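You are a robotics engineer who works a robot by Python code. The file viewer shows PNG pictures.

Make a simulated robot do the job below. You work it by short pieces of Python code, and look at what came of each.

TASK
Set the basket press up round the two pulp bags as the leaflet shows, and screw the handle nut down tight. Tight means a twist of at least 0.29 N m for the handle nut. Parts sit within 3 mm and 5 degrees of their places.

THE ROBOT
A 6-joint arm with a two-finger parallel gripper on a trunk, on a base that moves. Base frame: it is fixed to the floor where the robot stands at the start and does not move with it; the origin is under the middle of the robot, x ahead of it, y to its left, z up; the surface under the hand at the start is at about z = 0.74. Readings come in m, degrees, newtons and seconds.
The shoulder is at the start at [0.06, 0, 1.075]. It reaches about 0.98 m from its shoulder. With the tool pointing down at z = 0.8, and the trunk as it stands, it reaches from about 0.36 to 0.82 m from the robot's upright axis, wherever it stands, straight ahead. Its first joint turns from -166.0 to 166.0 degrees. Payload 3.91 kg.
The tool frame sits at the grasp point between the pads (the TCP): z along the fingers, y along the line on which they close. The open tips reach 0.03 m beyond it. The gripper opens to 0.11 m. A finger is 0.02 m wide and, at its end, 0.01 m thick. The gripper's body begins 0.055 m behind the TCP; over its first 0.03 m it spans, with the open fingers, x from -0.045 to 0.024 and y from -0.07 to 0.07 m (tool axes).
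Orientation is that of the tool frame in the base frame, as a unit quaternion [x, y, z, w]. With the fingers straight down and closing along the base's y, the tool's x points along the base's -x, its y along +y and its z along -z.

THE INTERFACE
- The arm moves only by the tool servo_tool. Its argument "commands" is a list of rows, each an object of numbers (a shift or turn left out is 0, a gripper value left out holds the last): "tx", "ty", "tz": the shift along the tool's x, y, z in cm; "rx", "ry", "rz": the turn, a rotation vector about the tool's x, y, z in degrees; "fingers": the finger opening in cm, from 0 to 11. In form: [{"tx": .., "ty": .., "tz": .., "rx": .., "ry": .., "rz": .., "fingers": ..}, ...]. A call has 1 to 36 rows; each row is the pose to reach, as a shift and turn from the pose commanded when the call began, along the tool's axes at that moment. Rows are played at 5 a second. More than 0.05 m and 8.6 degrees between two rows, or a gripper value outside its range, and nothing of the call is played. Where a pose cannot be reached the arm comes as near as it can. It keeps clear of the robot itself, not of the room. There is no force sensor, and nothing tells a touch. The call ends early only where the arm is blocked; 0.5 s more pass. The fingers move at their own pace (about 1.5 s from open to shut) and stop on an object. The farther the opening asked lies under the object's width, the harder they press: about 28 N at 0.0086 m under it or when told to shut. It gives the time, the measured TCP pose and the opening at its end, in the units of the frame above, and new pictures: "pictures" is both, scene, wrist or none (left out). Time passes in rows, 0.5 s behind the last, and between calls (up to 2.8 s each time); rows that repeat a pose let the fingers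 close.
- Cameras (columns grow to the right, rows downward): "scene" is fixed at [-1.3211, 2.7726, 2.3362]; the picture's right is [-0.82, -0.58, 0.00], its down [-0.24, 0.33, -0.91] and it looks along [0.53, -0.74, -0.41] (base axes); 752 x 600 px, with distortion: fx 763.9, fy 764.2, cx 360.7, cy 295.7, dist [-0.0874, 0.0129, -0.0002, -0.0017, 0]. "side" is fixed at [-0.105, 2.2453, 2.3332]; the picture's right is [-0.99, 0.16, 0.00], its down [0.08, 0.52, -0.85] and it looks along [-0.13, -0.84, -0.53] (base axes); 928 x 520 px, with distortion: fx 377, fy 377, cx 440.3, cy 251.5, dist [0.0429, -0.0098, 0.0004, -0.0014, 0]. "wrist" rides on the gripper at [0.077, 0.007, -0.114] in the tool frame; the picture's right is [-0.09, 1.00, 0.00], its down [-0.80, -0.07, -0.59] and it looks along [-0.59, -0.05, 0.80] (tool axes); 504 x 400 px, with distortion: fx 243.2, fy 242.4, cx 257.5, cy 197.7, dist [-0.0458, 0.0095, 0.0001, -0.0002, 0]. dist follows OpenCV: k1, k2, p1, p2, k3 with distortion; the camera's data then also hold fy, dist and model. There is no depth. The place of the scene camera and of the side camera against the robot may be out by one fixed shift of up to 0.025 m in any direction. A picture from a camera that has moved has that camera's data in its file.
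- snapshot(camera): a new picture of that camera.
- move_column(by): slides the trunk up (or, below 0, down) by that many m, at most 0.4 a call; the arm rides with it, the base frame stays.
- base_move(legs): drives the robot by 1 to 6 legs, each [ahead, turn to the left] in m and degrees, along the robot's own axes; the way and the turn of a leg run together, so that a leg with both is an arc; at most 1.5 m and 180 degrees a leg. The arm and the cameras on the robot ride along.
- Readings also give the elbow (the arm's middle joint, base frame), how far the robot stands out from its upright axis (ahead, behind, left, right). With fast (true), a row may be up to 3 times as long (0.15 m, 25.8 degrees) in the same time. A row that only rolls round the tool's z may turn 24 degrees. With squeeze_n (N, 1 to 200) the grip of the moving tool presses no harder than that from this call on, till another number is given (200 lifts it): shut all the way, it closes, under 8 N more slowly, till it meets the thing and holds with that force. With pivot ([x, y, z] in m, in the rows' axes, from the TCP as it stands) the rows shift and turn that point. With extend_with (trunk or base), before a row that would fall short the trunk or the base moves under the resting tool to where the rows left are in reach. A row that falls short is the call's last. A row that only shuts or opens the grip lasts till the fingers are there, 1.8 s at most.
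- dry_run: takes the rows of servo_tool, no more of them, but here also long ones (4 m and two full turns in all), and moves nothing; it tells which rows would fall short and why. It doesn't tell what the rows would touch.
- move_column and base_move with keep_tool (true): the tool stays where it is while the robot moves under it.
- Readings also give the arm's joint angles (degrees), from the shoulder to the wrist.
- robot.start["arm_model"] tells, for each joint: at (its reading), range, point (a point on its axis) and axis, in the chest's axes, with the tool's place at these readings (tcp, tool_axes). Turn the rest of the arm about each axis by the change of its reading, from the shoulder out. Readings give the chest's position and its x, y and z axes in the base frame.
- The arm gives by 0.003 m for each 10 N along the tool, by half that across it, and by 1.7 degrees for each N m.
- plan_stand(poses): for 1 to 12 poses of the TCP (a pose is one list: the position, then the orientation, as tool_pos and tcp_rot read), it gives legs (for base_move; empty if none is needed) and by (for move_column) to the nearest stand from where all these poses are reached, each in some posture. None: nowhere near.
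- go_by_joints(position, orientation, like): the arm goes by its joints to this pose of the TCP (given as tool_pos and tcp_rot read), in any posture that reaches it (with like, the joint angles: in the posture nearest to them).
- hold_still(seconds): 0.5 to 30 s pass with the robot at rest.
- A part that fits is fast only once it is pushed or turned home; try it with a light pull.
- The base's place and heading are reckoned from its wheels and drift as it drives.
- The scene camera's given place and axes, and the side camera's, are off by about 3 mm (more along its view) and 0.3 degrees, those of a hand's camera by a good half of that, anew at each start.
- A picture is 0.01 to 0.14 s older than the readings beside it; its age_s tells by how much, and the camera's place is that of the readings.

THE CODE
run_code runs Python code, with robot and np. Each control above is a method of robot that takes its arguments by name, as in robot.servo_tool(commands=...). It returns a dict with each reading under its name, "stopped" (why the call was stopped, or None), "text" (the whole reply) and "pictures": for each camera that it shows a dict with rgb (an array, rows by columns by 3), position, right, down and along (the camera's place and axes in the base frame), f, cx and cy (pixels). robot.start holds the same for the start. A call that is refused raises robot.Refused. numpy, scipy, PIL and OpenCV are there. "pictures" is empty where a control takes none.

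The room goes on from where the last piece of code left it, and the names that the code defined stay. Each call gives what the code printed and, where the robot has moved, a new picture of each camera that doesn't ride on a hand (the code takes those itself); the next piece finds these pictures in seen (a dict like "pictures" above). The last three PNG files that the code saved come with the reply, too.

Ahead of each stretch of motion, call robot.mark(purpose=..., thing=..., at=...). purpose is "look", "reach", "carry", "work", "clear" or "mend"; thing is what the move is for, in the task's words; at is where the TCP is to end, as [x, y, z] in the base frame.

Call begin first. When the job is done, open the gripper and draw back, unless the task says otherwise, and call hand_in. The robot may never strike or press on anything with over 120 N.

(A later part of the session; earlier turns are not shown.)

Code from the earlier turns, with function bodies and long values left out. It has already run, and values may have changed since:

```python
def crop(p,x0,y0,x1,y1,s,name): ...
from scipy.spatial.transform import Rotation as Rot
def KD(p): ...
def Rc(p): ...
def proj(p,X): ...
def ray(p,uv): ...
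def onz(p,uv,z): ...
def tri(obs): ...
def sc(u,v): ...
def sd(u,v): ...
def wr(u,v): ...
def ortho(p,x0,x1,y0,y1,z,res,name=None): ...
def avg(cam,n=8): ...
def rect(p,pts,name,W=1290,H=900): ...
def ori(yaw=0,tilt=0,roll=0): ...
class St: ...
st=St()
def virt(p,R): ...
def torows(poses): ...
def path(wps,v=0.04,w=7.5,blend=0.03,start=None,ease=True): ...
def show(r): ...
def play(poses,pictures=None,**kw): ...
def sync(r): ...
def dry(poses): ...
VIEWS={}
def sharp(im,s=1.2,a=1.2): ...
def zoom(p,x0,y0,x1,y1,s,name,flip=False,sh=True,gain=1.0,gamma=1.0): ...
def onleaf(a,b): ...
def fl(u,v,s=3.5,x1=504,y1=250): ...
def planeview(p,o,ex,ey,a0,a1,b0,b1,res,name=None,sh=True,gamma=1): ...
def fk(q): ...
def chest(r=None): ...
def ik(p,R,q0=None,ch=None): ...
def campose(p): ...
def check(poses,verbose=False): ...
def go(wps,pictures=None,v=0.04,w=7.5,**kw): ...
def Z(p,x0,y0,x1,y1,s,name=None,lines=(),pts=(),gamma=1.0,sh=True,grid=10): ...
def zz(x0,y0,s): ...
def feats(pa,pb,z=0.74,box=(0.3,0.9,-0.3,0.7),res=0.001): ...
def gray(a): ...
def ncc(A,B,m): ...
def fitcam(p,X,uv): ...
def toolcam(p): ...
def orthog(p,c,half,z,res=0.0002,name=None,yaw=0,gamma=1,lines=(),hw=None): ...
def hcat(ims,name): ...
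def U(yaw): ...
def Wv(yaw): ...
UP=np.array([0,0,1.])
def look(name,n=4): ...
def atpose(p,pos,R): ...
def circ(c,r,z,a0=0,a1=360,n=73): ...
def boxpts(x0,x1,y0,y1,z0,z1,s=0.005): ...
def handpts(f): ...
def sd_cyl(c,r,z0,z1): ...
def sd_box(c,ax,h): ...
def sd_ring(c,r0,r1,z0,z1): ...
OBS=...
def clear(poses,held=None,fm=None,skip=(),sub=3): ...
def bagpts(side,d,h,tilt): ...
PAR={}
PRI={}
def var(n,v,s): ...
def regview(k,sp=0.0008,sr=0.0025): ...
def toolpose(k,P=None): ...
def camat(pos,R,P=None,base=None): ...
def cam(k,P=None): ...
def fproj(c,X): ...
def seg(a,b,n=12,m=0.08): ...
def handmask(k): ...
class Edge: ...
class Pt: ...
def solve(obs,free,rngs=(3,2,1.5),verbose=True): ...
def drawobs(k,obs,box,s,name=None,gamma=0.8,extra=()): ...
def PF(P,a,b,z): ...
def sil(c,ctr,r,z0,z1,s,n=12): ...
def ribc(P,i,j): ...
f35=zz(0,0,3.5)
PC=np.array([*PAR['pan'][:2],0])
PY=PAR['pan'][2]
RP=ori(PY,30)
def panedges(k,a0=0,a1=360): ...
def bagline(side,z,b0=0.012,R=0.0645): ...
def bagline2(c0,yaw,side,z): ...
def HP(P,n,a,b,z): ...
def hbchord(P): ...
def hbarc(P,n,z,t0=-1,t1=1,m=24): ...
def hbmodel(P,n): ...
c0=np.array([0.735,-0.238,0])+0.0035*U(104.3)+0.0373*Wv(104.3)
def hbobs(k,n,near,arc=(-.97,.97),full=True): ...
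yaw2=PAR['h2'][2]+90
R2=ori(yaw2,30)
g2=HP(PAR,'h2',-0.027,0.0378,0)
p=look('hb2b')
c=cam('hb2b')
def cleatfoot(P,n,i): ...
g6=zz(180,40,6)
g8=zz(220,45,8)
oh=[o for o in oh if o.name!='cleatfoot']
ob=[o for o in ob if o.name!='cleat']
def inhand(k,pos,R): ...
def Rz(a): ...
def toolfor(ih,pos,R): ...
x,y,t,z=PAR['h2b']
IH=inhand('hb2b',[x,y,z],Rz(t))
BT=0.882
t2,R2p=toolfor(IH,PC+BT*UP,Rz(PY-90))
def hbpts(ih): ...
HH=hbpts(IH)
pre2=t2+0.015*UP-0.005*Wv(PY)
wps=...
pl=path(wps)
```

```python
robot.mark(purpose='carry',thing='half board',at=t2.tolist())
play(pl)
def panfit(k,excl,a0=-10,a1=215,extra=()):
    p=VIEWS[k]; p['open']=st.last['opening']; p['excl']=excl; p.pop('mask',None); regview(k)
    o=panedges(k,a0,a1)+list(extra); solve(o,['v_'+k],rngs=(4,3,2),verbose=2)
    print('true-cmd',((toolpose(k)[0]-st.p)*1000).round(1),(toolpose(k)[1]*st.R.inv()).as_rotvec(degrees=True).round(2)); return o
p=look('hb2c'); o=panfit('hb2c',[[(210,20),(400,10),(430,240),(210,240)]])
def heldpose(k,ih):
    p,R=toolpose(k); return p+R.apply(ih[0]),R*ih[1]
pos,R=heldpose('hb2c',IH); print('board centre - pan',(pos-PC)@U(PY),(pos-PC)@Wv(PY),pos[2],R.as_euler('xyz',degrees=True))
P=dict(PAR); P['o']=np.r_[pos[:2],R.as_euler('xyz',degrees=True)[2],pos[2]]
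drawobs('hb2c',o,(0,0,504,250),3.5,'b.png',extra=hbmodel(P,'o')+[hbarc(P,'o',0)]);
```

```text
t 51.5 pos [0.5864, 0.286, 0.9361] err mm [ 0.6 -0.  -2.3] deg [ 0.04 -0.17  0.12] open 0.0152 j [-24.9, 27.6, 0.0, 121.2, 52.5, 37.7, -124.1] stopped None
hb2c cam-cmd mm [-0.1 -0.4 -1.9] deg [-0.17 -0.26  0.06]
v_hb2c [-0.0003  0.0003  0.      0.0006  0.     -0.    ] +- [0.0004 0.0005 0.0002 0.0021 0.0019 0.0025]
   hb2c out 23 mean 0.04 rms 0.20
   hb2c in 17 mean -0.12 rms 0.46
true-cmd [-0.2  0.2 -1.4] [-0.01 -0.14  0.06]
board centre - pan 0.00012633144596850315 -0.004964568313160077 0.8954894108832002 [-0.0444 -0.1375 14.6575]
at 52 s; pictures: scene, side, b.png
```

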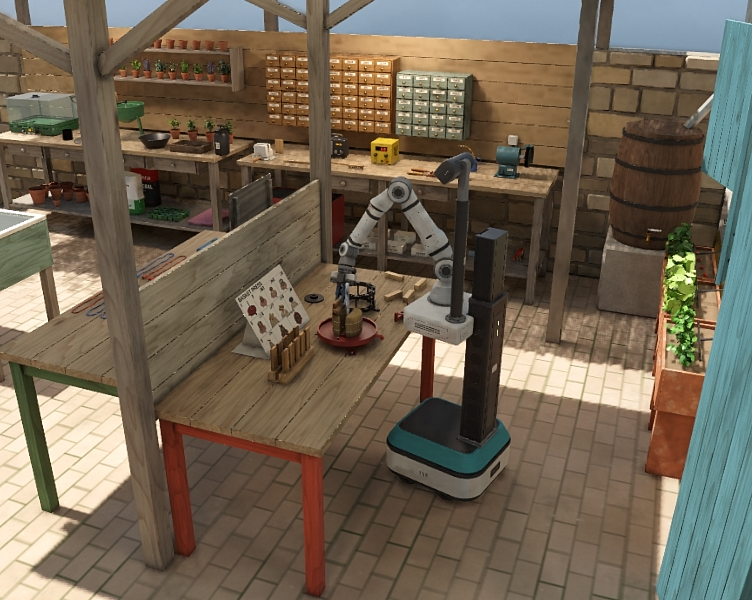

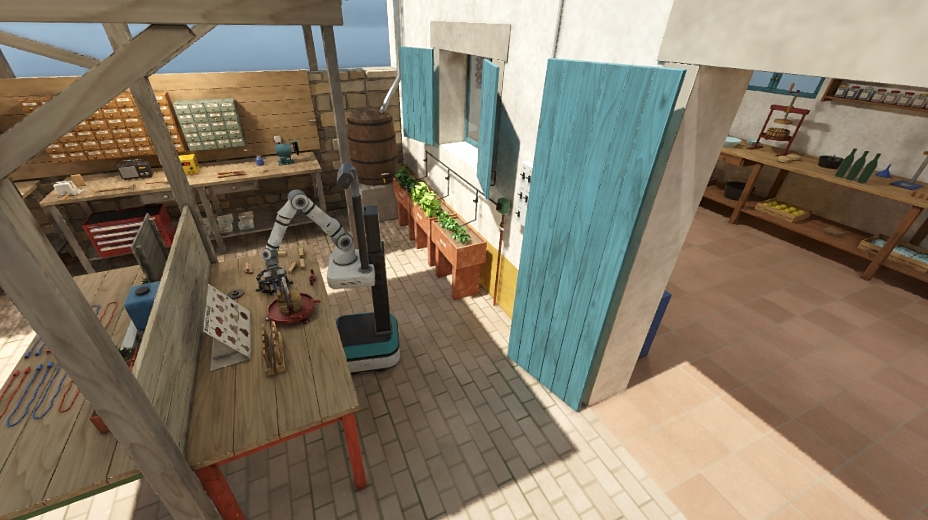

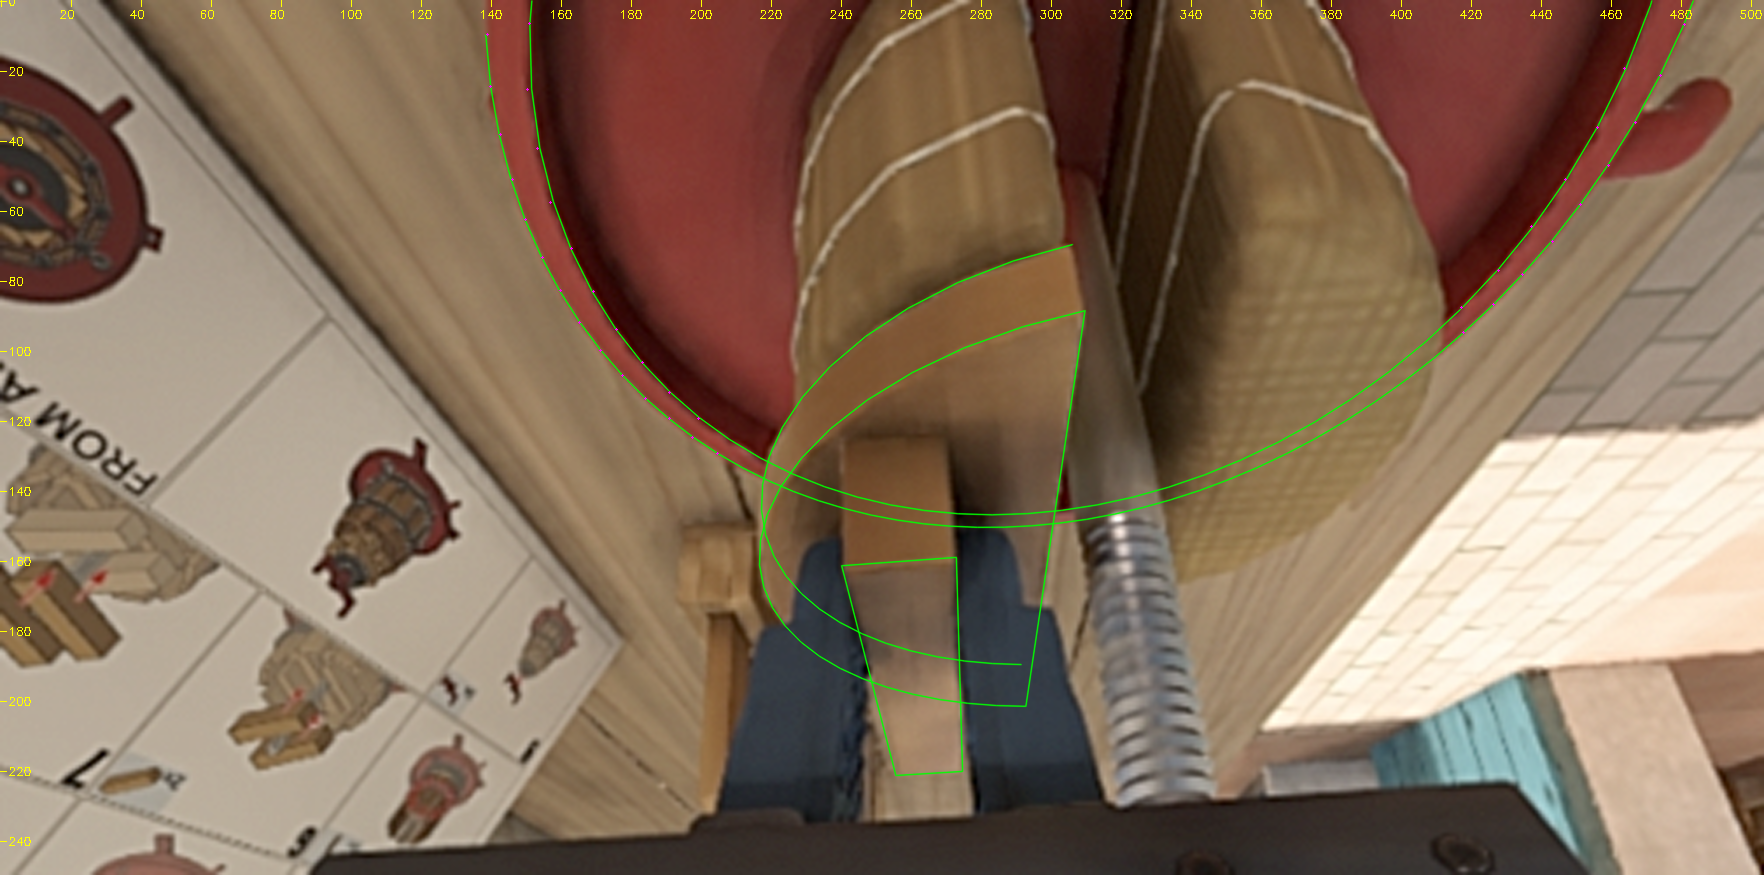

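```python
t2=st.p+0.0053*Wv(PY)-0.0155*UP
pl=[(t2+0.008*UP-0.001*Wv(PY),R2p,0),(t2+0.003*UP,R2p,0),(t2,R2p,0),(t2,R2p,0)]
r=play(pl)
p=look('hb2d'); cm=p.pop('cmd'); o=panfit('hb2d',[[(210,20),(400,10),(430,240),(210,240)]])
pos,R=heldpose('hb2d',IH); print('board centre - pan',(pos-PC)@U(PY),(pos-PC)@Wv(PY),pos[2],R.as_euler('xyz',degrees=True))
P=dict(PAR); P['o']=np.r_[pos[:2],R.as_euler('xyz',degrees=True)[2],pos[2]]
drawobs('hb2d',o,(130,0,440,240),4.5,'b.png',extra=hbmodel(P,'o')+[hbarc(P,'o',0)]);
c=cam('hb2c'); d=PC-c['position']*[1,1,0]; d/=np.linalg.norm(d)
planeview(c,PC-0.007*d,np.cross(d,UP),UP,-0.02,0.02,0.89,0.98,0.0001,'a.png');
```

```text
t 52.5 pos [0.5806, 0.2835, 0.9234] err mm [-0.1 -1.2  0.5] deg [ 0.04  0.05 -0.06] open 0.0152 j [-25.0, 28.9, 0.0, 122.2, 55.2, 36.6, -127.3] stopped None
hb2d cam-cmd mm [1.1 0.9 0.2] deg [ 0.09  0.03 -0.21]
v_hb2d [-0.0004  0.0005  0.0004  0.0011  0.0001 -0.0002] +- [0.0004 0.0005 0.0002 0.0021 0.0019 0.0025]
   hb2d out 24 mean -0.02 rms 0.16
   hb2d in 19 mean 0.00 rms 0.41
true-cmd [0.2 0.3 0.7] [ 0.13  0.04 -0.15]
board centre - pan 0.00047641189134142736 1.7588710482129149e-06 0.8822573327493481 [ 0.1334  0.009  14.4539]
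at 53 s; pictures: scene, side, b.png, a.png
```

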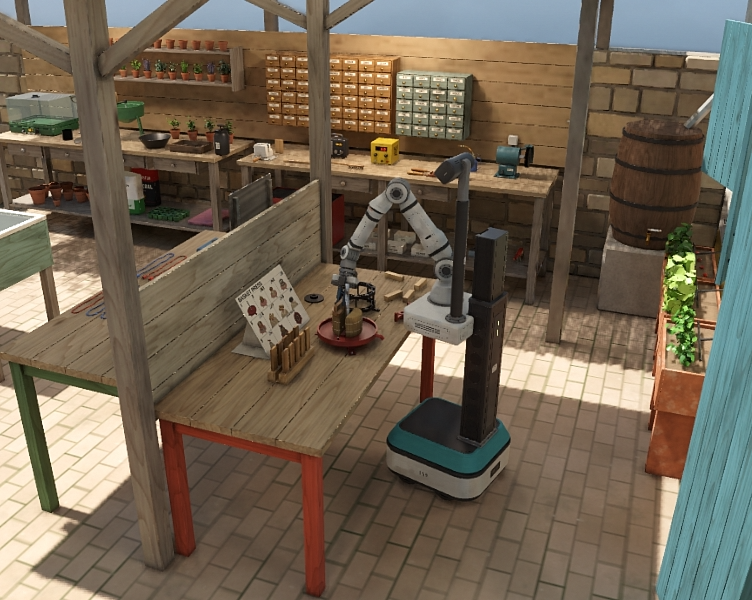

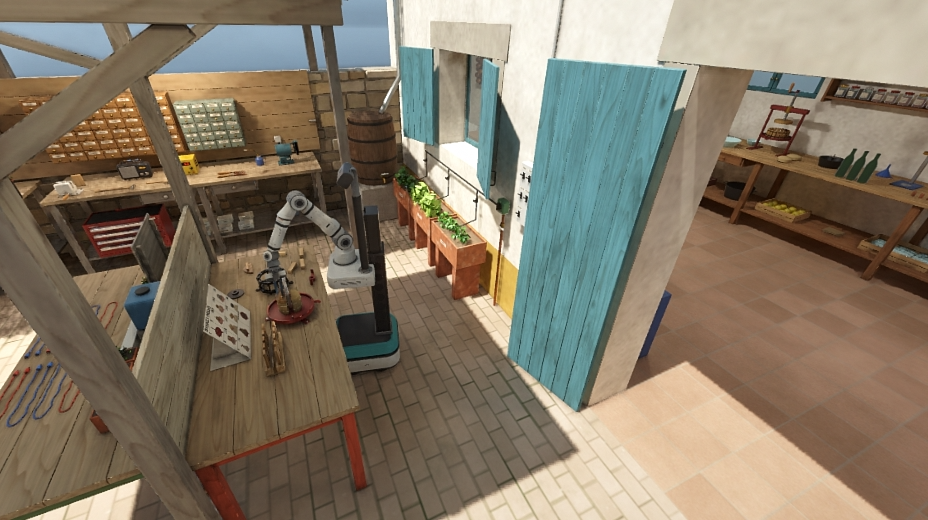

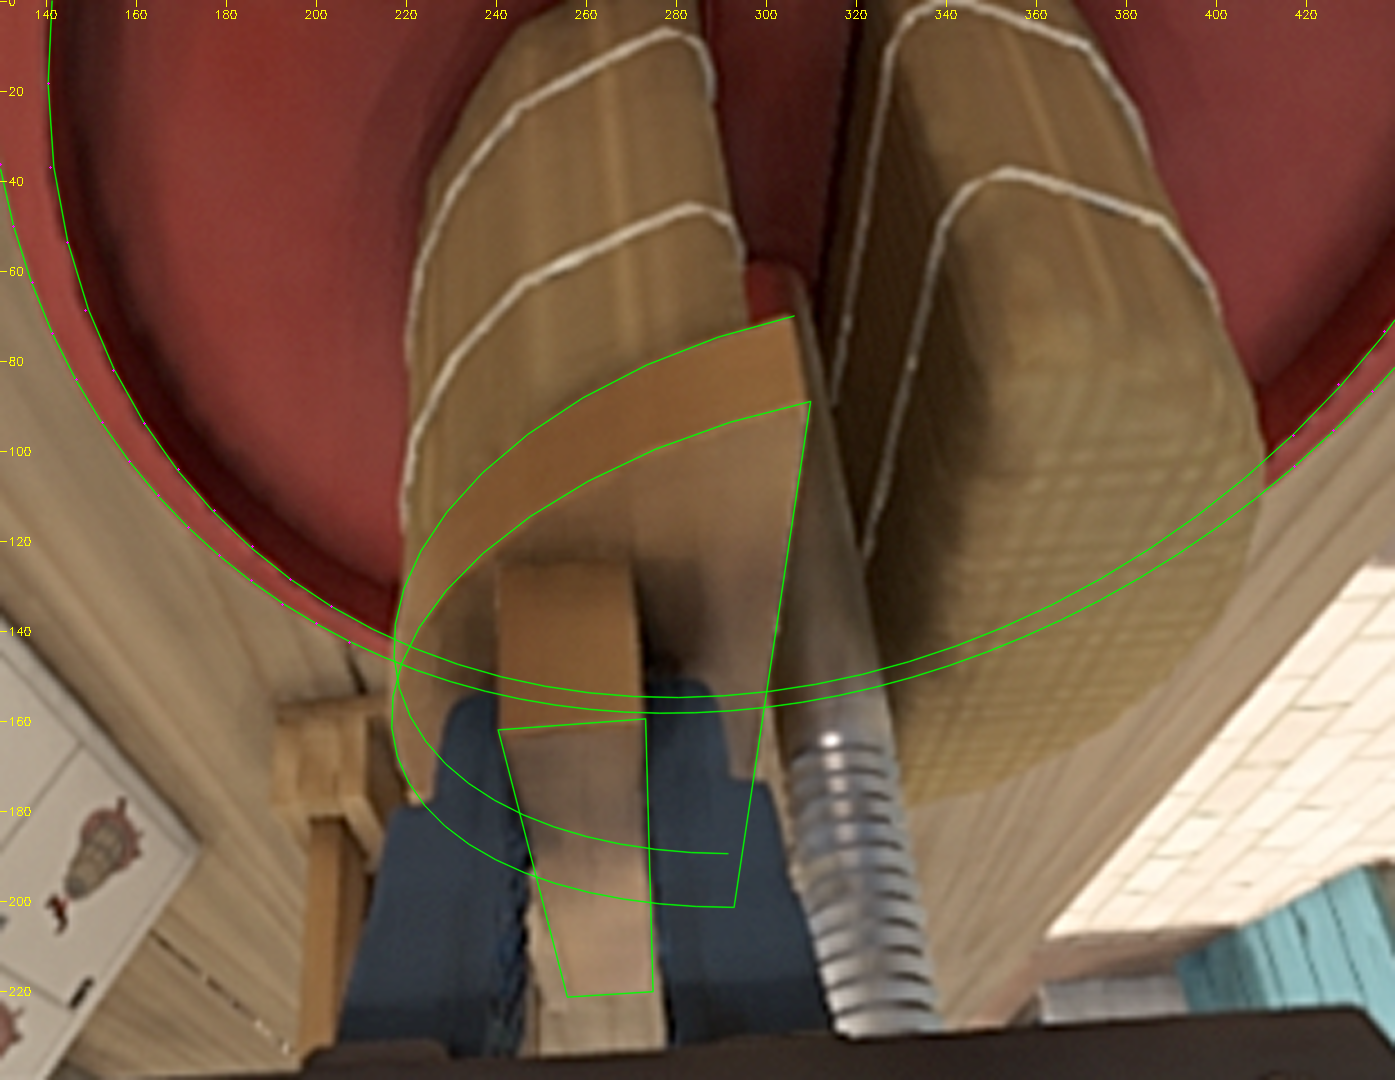

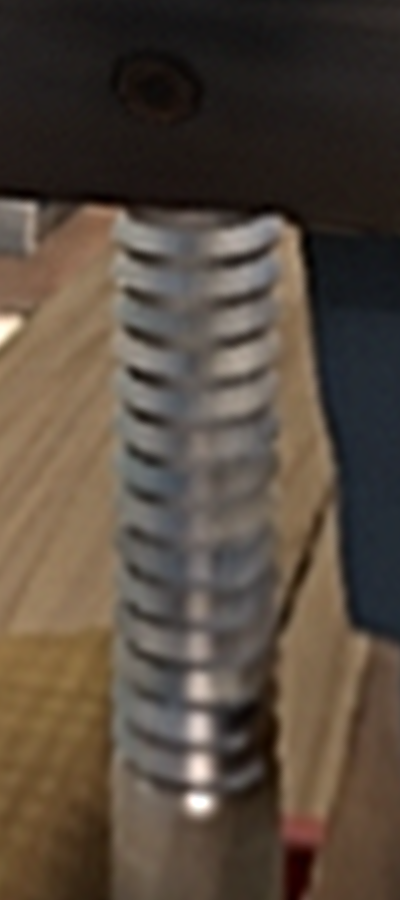

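```python
c0=np.array([0.9067,-0.2513,0])-0.011*U(17.5)
var('h1',[c0[0],c0[1],17.5,0.743],[.008,.008,4,0.0005])
o1=[Pt('hb2a',lambda P,c:np.array([HP(P,'h1',hbchord(P),P['hb'][1],P['hb'][2]),HP(P,'h1',P['hb'][5],P['hb'][3]-P['hb'][4],P['hb'][6])]),[f35(420,516),f35(299,555)],1.0)]
for k in('hb2a','pan1'): o1+=hbobs(k,'h1',1)[:1]+hbobs(k,'h1',1)[3:4]
solve(o1[:1],['h1'],rngs=(0,)); solve(o1,['h1'],rngs=(3,2),verbose=2)
hcat([drawobs('hb2a',o1,(0,10,140,170),4,extra=hbmodel(PAR,'h1')),drawobs('pan1',o1,(0,195,70,240),10,extra=hbmodel(PAR,'h1'))],'a.png')
OBS['boards']=sd_cyl(PC,0.069,0.88,0.895)
yaw1=PAR['h1'][2]-90; R1=ori(yaw1,30); g1=HP(PAR,'h1',0.028,0.0385,0); g1[2]=0.785; pre=g1-R1.apply([0,0,0.085]); print(yaw1,g1)
back=st.p-R2p.apply([0,0,0.06])
rel=[(st.p,R2p,3.0)]
wps=[dict(p=back,f=3.6,v=0.028),dict(p=(0.66,0.16,0.99),R=ori(80,24),f=6),dict(p=(0.76,0.03,0.99),R=ori(40,18),f=8),dict(p=(0.85,-0.08,0.97),R=ori(0,18)),dict(p=(0.90,-0.14,0.93),R=ori(-40,25)),dict(p=pre-R1.apply([0,0,0.02]),R=R1),dict(p=pre,v=0.025)]
pl=rel+path(wps,start=rel[0]); check(pl); clear(pl); dry(pl)
```

```text
h1 [ 0.895  -0.2511 18.2457  0.743 ] +- [0.0034 0.0016 3.0894 0.0005]
h1 [ 0.8939 -0.2523 17.8153  0.7438] +- [0.0004 0.001  0.2251 0.0004]
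   hb2a  4 mean -0.04 rms 0.20
   hb2a flat 15 mean 0.02 rms 0.13
   hb2a cleat 12 mean -0.16 rms 0.17
   pan1 flat 15 mean 0.18 rms 0.20
   pan1 cleat 14 mean 0.05 rms 0.14
-72.18465357596925 [ 0.922  -0.2138  0.785 ]
rows 29 margin 24.9 max joint step 12.1 end [  7.  60.   0.  70. -40.  45.  94.]
clear: fing/boards -0.5@0, fing/rod 6.0@0, body/rod 6.4@0, fing/bagA 12.5@0, fing/bagB 29.4@0
every row is in reach
at 53 s; pictures: scene, side, a.png
```

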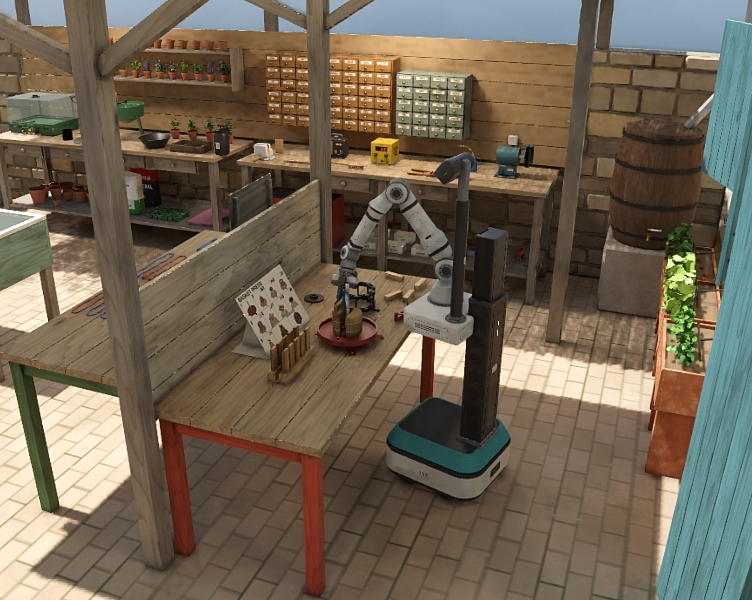

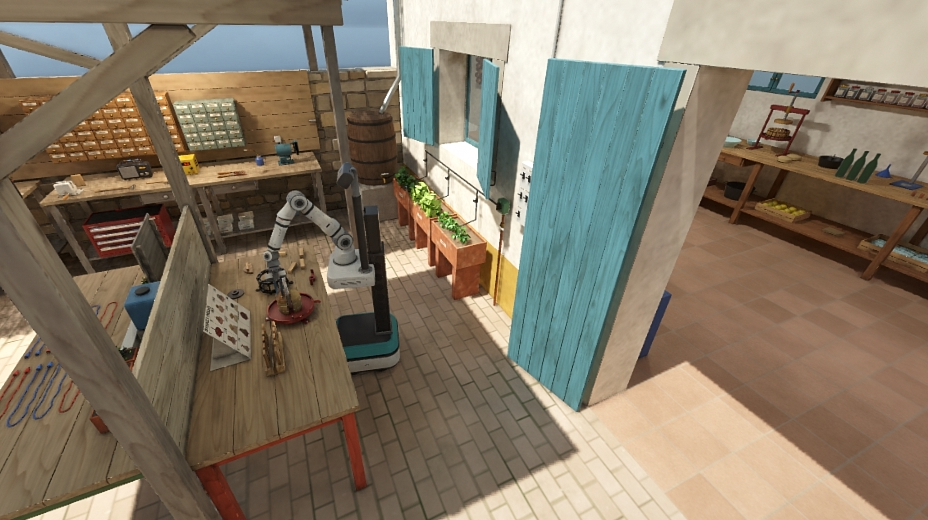

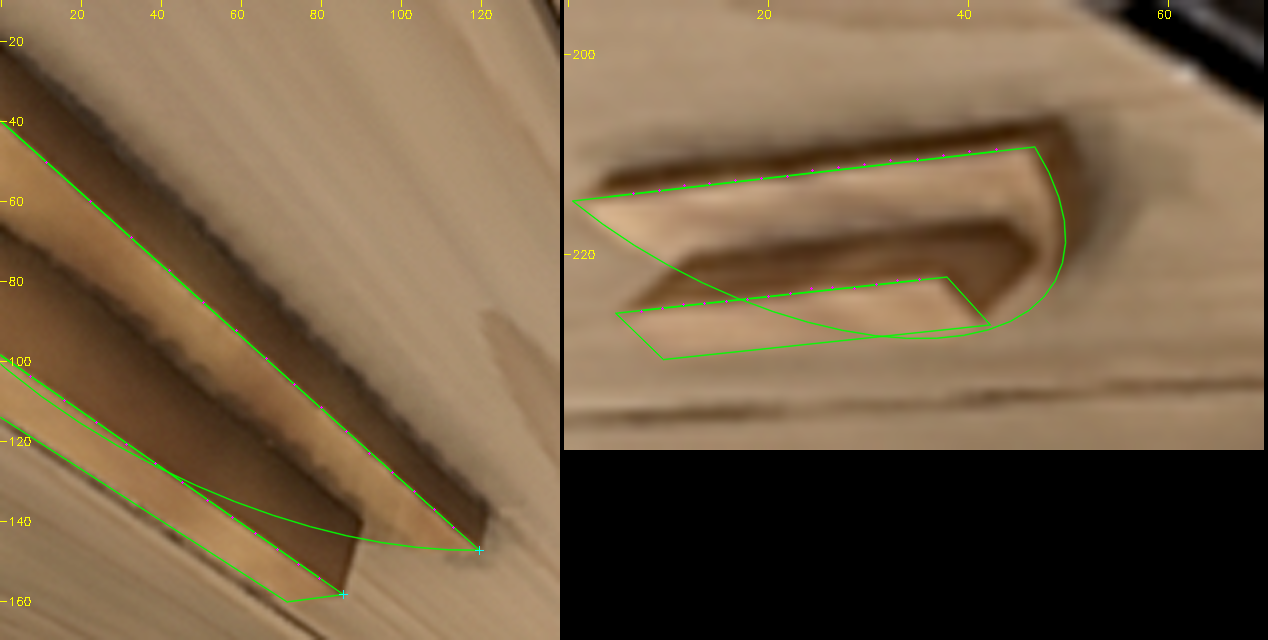

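```python
robot.mark(purpose='clear',thing='half board',at=back.tolist())
up=st.p+0.002*UP
play([(up,R2p,0),(up,R2p,3.0)]+path([dict(p=back,f=3.6,v=0.028)],start=(up,R2p,3.0),ease=False))
p=look('hb2e'); o=panfit('hb2e',[[(210,20),(400,10),(430,240),(210,240)]])
var('hF',[PC[0],PC[1],PY-90,0.882],[.002,.002,2,0.001])
oe=hbobs('hb2e','hF',-1,(-.97,.2)); solve(oe,['hF'],verbose=2); print((PAR['hF'][:2]-PC[:2])@U(PY)[:2],(PAR['hF'][:2]-PC[:2])@Wv(PY)[:2])
drawobs('hb2e',oe,(130,0,440,240),4.5,'b.png')
g1=HP(PAR,'h1',0.0285,0.0385,0); g1[2]=0.7855
robot.mark(purpose='reach',thing='half board',at=g1.tolist())
wps=[dict(p=(0.66,0.16,0.99),R=ori(80,24),f=4.2),dict(p=(0.76,0.03,0.99),R=ori(40,18)),dict(p=(0.85,-0.08,0.96),R=ori(0,18)),dict(p=(0.895,-0.14,0.91),R=ori(-40,25)),dict(p=g1-R1.apply([0,0,0.065]),R=R1),dict(p=g1-R1.apply([0,0,0.015]),v=0.028),dict(p=g1,f=3.6,v=0.015)]
pl=path(wps)+[(g1,R1,0)]; check(pl); clear(pl); play(pl)
p=look('hb1b'); p['open']=st.last['opening']; regview('hb1b')
Z(cam('hb1b'),180,40,340,240,5,'a.png',gamma=.8,lines=hbmodel(PAR,'h1')+[hbarc(PAR,'h1',0)]);
```

```text
t 54.2 pos [0.5877, 0.2545, 0.975] err mm [-0.6 -1.5 -0.1] deg [-0.18 -0.28  0.11] open 0.0357 j [-21.2, 22.1, 0.0, 121.9, 46.4, 42.2, -120.4] stopped None
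hb2e cam-cmd mm [ 2.1 -0.9 -0.1] deg [-0.44 -0.36 -0.04]
v_hb2e [ 0.0002  0.0002  0.0007  0.0007 -0.001  -0.0002] +- [0.0004 0.0005 0.0003 0.0021 0.002  0.0025]
   hb2e out 19 mean -0.03 rms 0.42
   hb2e in 16 mean 0.02 rms 0.24
true-cmd [ 0.7 -0.6  0.6] [-0.16 -0.27  0.01]
hF [ 0.5369  0.3013 14.6     0.882 ] +- [0.002 0.002 2.    0.001]
0.0 0.0
rows 29 margin 25.3 max joint step 12.5 end [ 10.  70.   0.  62. -42.  42.  92.]
clear: fing/table 14.1@27, fing/rod 33.0@0
t 60.7 pos [0.9229, -0.2156, 0.7863] err mm [ 1.  -2.2  0.8] deg [-0.15 -0.34 -0.13] open 0.0153 j [9.8, 69.5, 0.0, 61.8, -42.0, 41.7, 92.9] stopped None
hb1b cam-cmd mm [-0.1  1.2  0. ] deg [ 0.08 -0.29 -0.13]
at 61 s; pictures: scene, side, b.png, a.png
```

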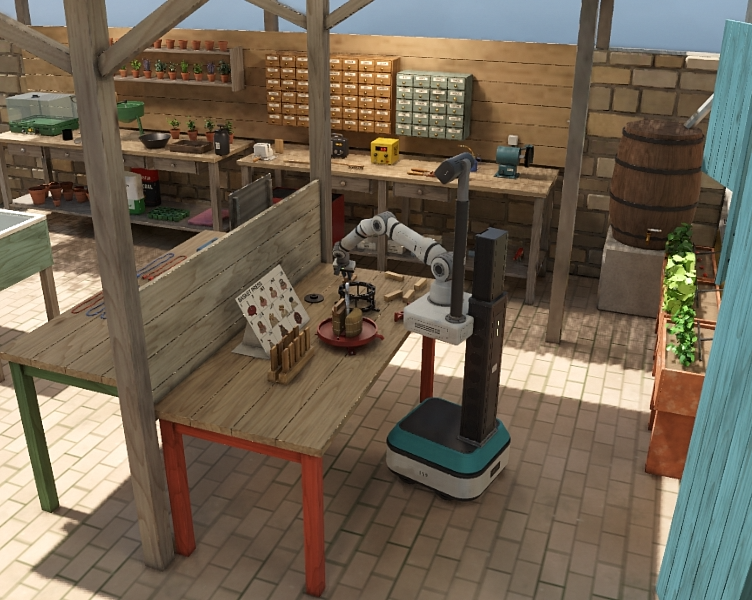

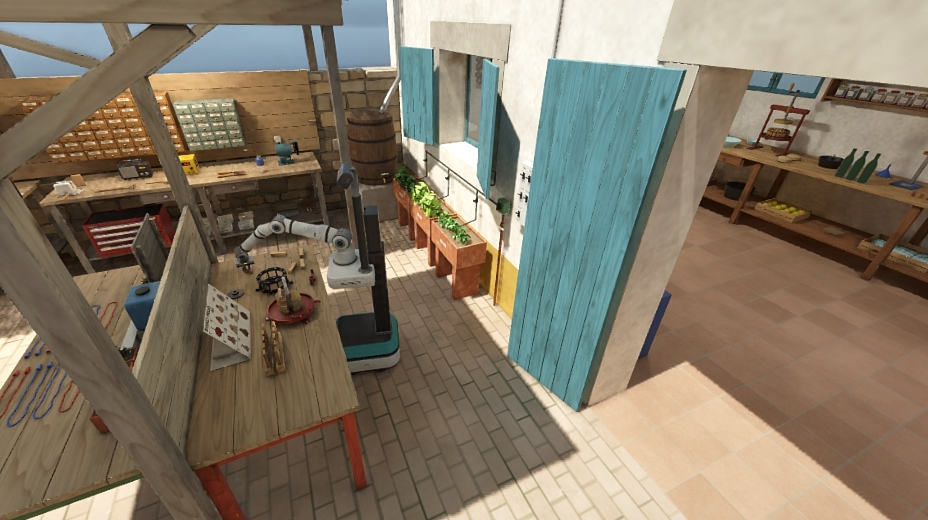

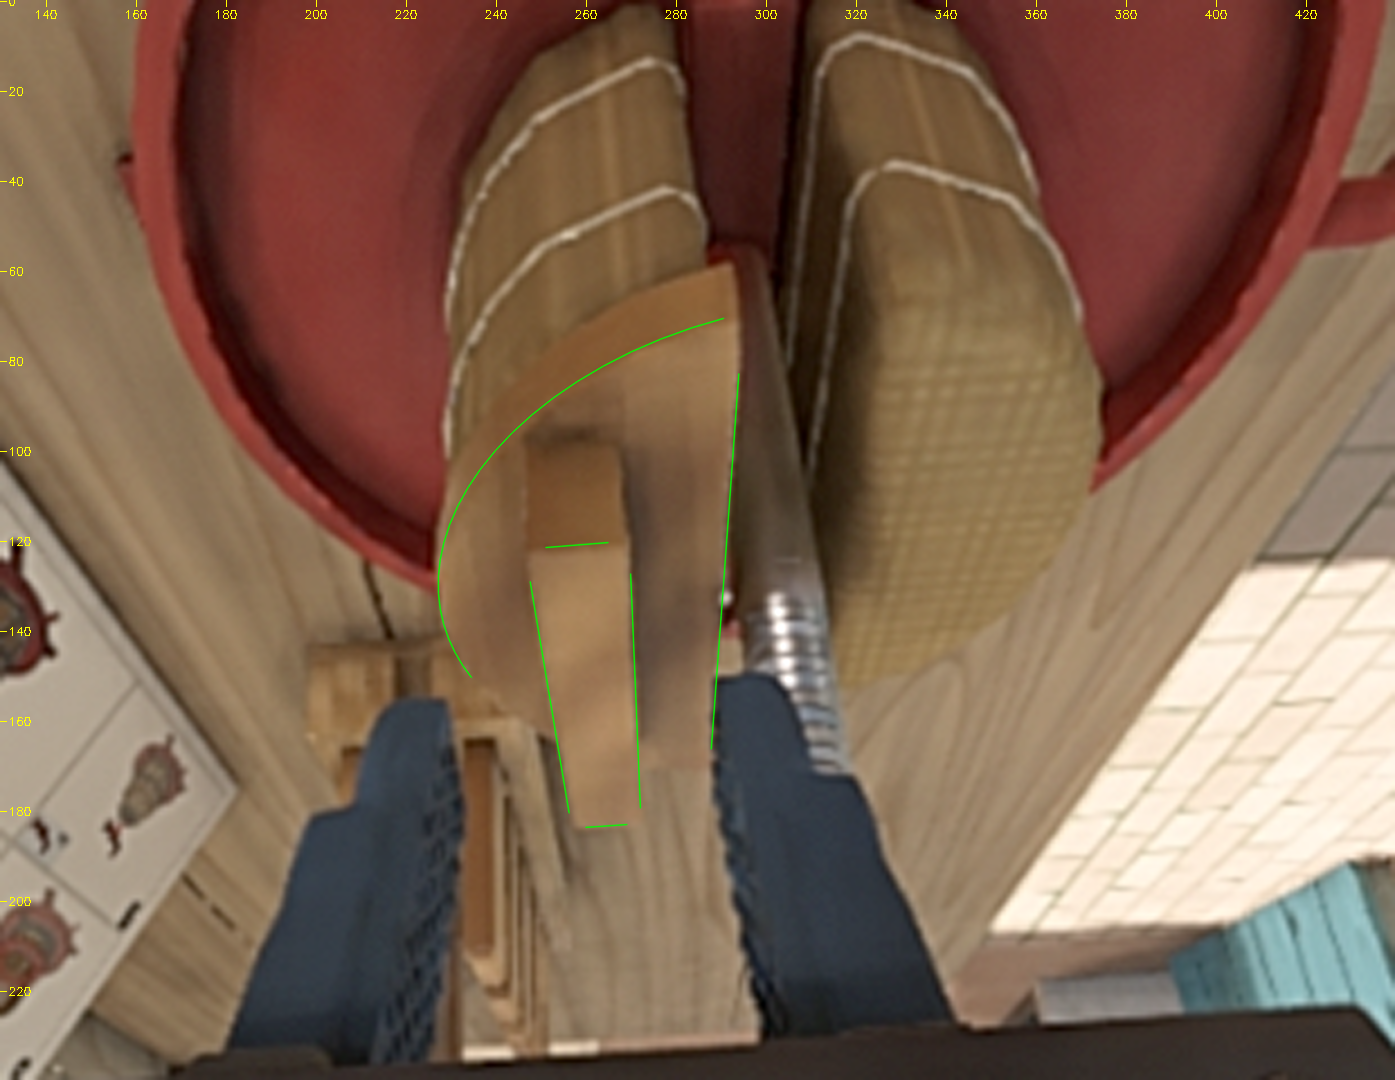

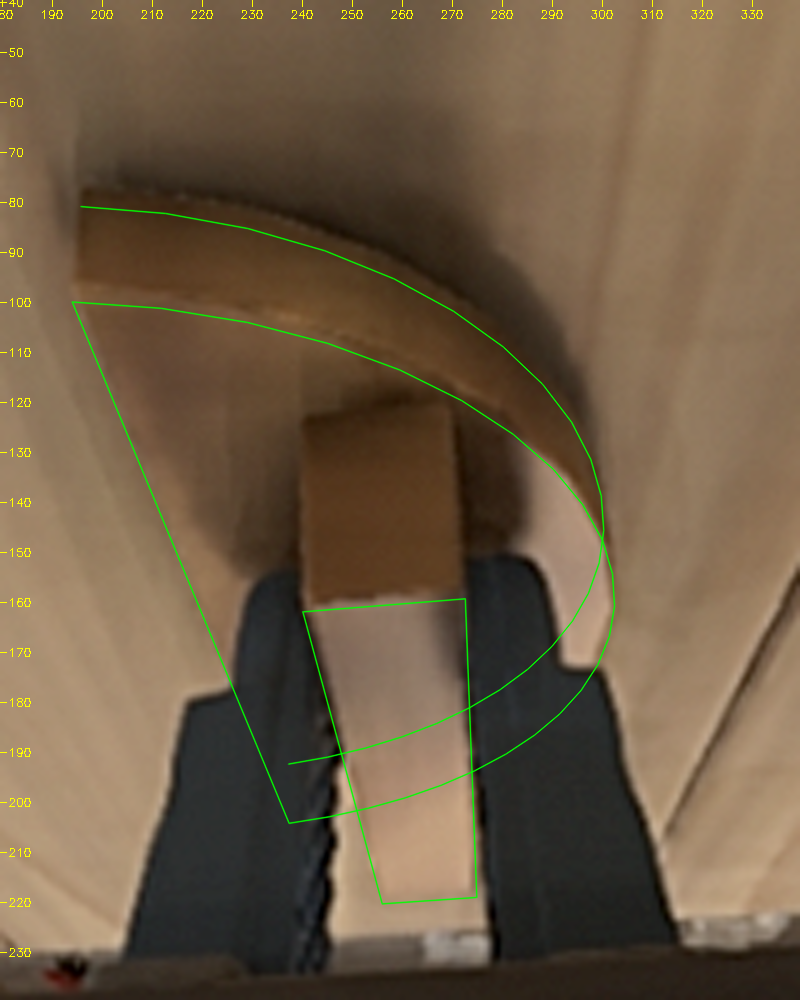

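```python
g5=zz(180,40,5); var('h1b',PAR['h1'],[.003,.003,2,0.001]); PRI['h1b'][0][3]=0.743
ob=hbobs('hb1b','h1b',1,(.1,.97))
for o in ob: o.usemask=False
ob[0].excl=[[(200,172),(330,172),(330,240),(200,240)]]; ob[1].excl=[[(225,148),(296,148),(296,240),(225,240)],[(238,115),(272,115),(272,160),(238,160)]]
ob=[o for o in ob if o.name!='cleat']
ob.append(Edge('hb1b',lambda P,c:hbarc(P,'h1b',0,.45,.97,8),name='foot',thr=2))
ob.append(Pt('hb1b',lambda P,c:np.array([HP(P,'h1b',P['hb'][5],P['hb'][3],P['hb'][6]),HP(P,'h1b',hbchord(P),P['hb'][1],P['hb'][2]),HP(P,'h1b',hbchord(P),P['hb'][1],0)]),[g5(386,600),g5(77,283),g5(82,188)],0.6,'cf'))
solve(ob[-1:],['h1b'],rngs=(0,)); solve(ob,['h1b','v_hb1b'],rngs=(3,2,1.5),verbose=2)
drawobs('hb1b',ob,(185,60,320,235),5,'a.png',extra=hbmodel(PAR,'h1b'))
x,y,t,z=PAR['h1b']; IH=inhand('hb1b',[x,y,z],Rz(t)); print(IH[0],toolpose('hb1b')[0]-st.p)
t1,R1p=toolfor(IH,PC+BT*UP,Rz(PY+90)); print(t1,(R1p*RP.inv()).as_rotvec(degrees=True))
HH=hbpts(IH); OBS['boards']=sd_box(PF(PAR,0,-0.04,0.90),[U(PY),Wv(PY),UP],[0.068,0.029,0.02])
pre1=t1+0.015*UP+0.005*Wv(PY)
wps=[dict(p=st.p+0.03*UP,v=0.025),dict(p=(0.90,-0.19,0.89),R=ori(-62,28)),dict(p=(0.82,-0.12,0.95),R=ori(-20,22)),dict(p=(0.72,-0.02,0.98),R=ori(30,18)),dict(p=(0.60,0.08,0.98),R=ori(75,24)),dict(p=pre1-0.11*U(PY)+0.014*Wv(PY)+0.025*UP,R=R1p),dict(p=pre1,v=0.028)]
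pl=path(wps); check(pl); clear(pl,HH,fm=1.6); dry(pl)
```

```text
h1b [ 0.8923 -0.2505 16.1258  0.7437] +- [0.0009 0.0006 0.7866 0.0006]
h1b [ 0.8928 -0.2512 16.4313  0.7429] +- [0.0008 0.0008 0.2421 0.0006]
v_hb1b [ 0.0001 -0.0001  0.     -0.0065 -0.0014  0.0002] +- [0.0008 0.0008 0.0006 0.0019 0.0023 0.0025]
   hb1b flat 3 mean -0.26 rms 0.57
   hb1b arc 23 mean 0.20 rms 0.55
   hb1b end 5 mean -0.39 rms 0.53
   hb1b end 5 mean 0.41 rms 0.45
   hb1b foot 8 mean -0.72 rms 0.82
   hb1b cf 6 mean -0.12 rms 0.53
[-0.0012 -0.0396  0.0504] [ 0.0004 -0.0004  0.0003]
[0.5063 0.2649 0.9249] [0.4091 0.2756 1.3082]
rows 31 margin 8.8 max joint step 14.1 end [ -27.   20.    0.  135.   61.   35. -134.]
clear: held/table 3.0@0, held/rod 6.7@30, body/rod 6.7@30, held/boards 13.1@25, held/bagB 15.0@30, fing/table 18.3@0, fing/rod 18.8@30, fing/bagB 29.5@30, held/bagA 31.8@30, fing/boards 37.8@30
every row is in reach
at 61 s; pictures: scene, side, a.png
```

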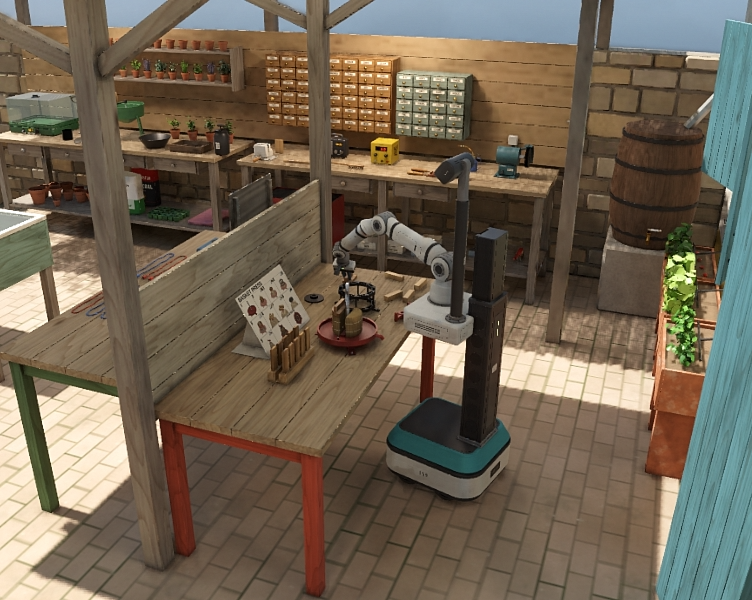

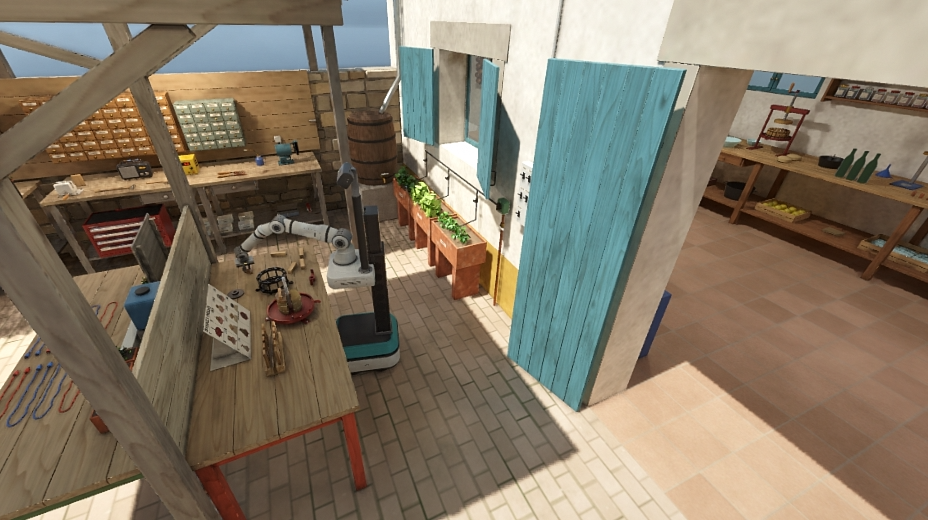

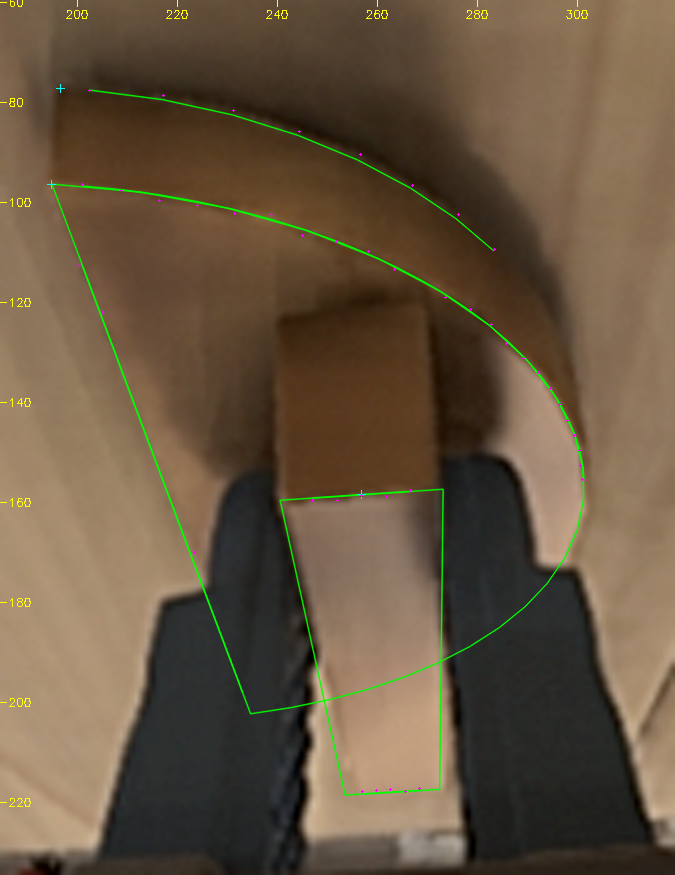

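```python
ty=np.degrees(np.arctan2(*toolpose('hb1b')[1].apply([0,1,0])[1::-1])); print(ty)
v=PAR['h1b'].copy(); v[2]=ty; v[3]=0.743; var('h1b',v,[.003,.003,0.1,0.001])
solve(ob,['h1b','v_hb1b'],rngs=(2,1.5),verbose=2)
x,y,t,z=PAR['h1b']; IH=inhand('hb1b',[x,y,z],Rz(t)); print(IH[0])
t1,R1p=toolfor(IH,PC+BT*UP,Rz(PY+90)); print(t1,(R1p*RP.inv()).as_rotvec(degrees=True)); HH=hbpts(IH)
pre1=t1+0.015*UP+0.005*Wv(PY)
wps[-2]=dict(p=pre1-0.11*U(PY)+0.014*Wv(PY)+0.03*UP,R=R1p); wps[-1]=dict(p=pre1,v=0.028)
pl=path(wps); check(pl); clear(pl,HH,fm=1.6)
robot.mark(purpose='carry',thing='half board',at=t1.tolist())
play(pl)
p=look('hb1c'); o=panfit('hb1c',[[(110,10),(305,10),(305,240),(90,240)]])
pos,R=heldpose('hb1c',IH); print('board centre - pan',(pos-PC)@U(PY),(pos-PC)@Wv(PY),pos[2],R.as_euler('xyz',degrees=True))
P=dict(PAR); P['o']=np.r_[pos[:2],R.as_euler('xyz',degrees=True)[2],pos[2]]
drawobs('hb1c',o,(0,0,504,250),3.5,'b.png',extra=hbmodel(P,'o')+[hbarc(P,'o',0)]+hbmodel(PAR,'hF'));
```

```text
17.74016076341931
h1b [ 0.8935 -0.2518 17.5835  0.7427] +- [0.0008 0.0008 0.093  0.0006]
v_hb1b [-0.      0.      0.0002 -0.0047  0.001   0.0056] +- [0.0008 0.0008 0.0006 0.0019 0.0022 0.0021]
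   hb1b flat 3 mean -0.25 rms 0.40
   hb1b arc 22 mean 0.23 rms 0.58
   hb1b end 5 mean -0.77 rms 0.83
   hb1b end 5 mean 0.31 rms 0.39
   hb1b foot 8 mean -0.74 rms 0.89
   hb1b cf 6 mean -0.35 rms 0.82
[-0.0018 -0.0391  0.0511]
[0.5063 0.2647 0.9253] [0.2984 0.1413 0.4655]
rows 31 margin 8.6 max joint step 14.1 end [ -27.   20.    0.  136.   62.   34. -134.]
clear: held/table 2.9@0, held/rod 6.7@30, body/rod 7.3@30, held/boards 15.0@25, held/bagB 15.0@30, fing/table 18.3@0, fing/rod 18.6@30, fing/bagB 29.9@30, held/bagA 31.8@30, fing/boards 37.9@30
t 67.3 pos [0.4998, 0.2614, 0.9372] err mm [-1.7 -2.1 -3.1] deg [-0.1  -0.33 -0.15] open 0.0152 j [-26.9, 19.8, 0.0, 136.3, 63.0, 33.5, -134.7] stopped None
hb1c cam-cmd mm [-0.2 -1.6 -1.2] deg [-0.07 -0.15 -0.25]
v_hb1c [ 0.0002  0.0003 -0.0002  0.0001  0.0011  0.    ] +- [0.0004 0.0005 0.0002 0.0021 0.0019 0.0025]
   hb1c out 22 mean 0.08 rms 0.24
   hb1c in 18 mean -0.18 rms 0.51
true-cmd [-0.5 -1.  -1.6] [-0.05 -0.1  -0.13]
board centre - pan -0.0009633367678051975 0.005561298869926955 0.89540695976244 [   0.0727    0.083  -165.5303]
at 67 s; pictures: scene, side, b.png
```

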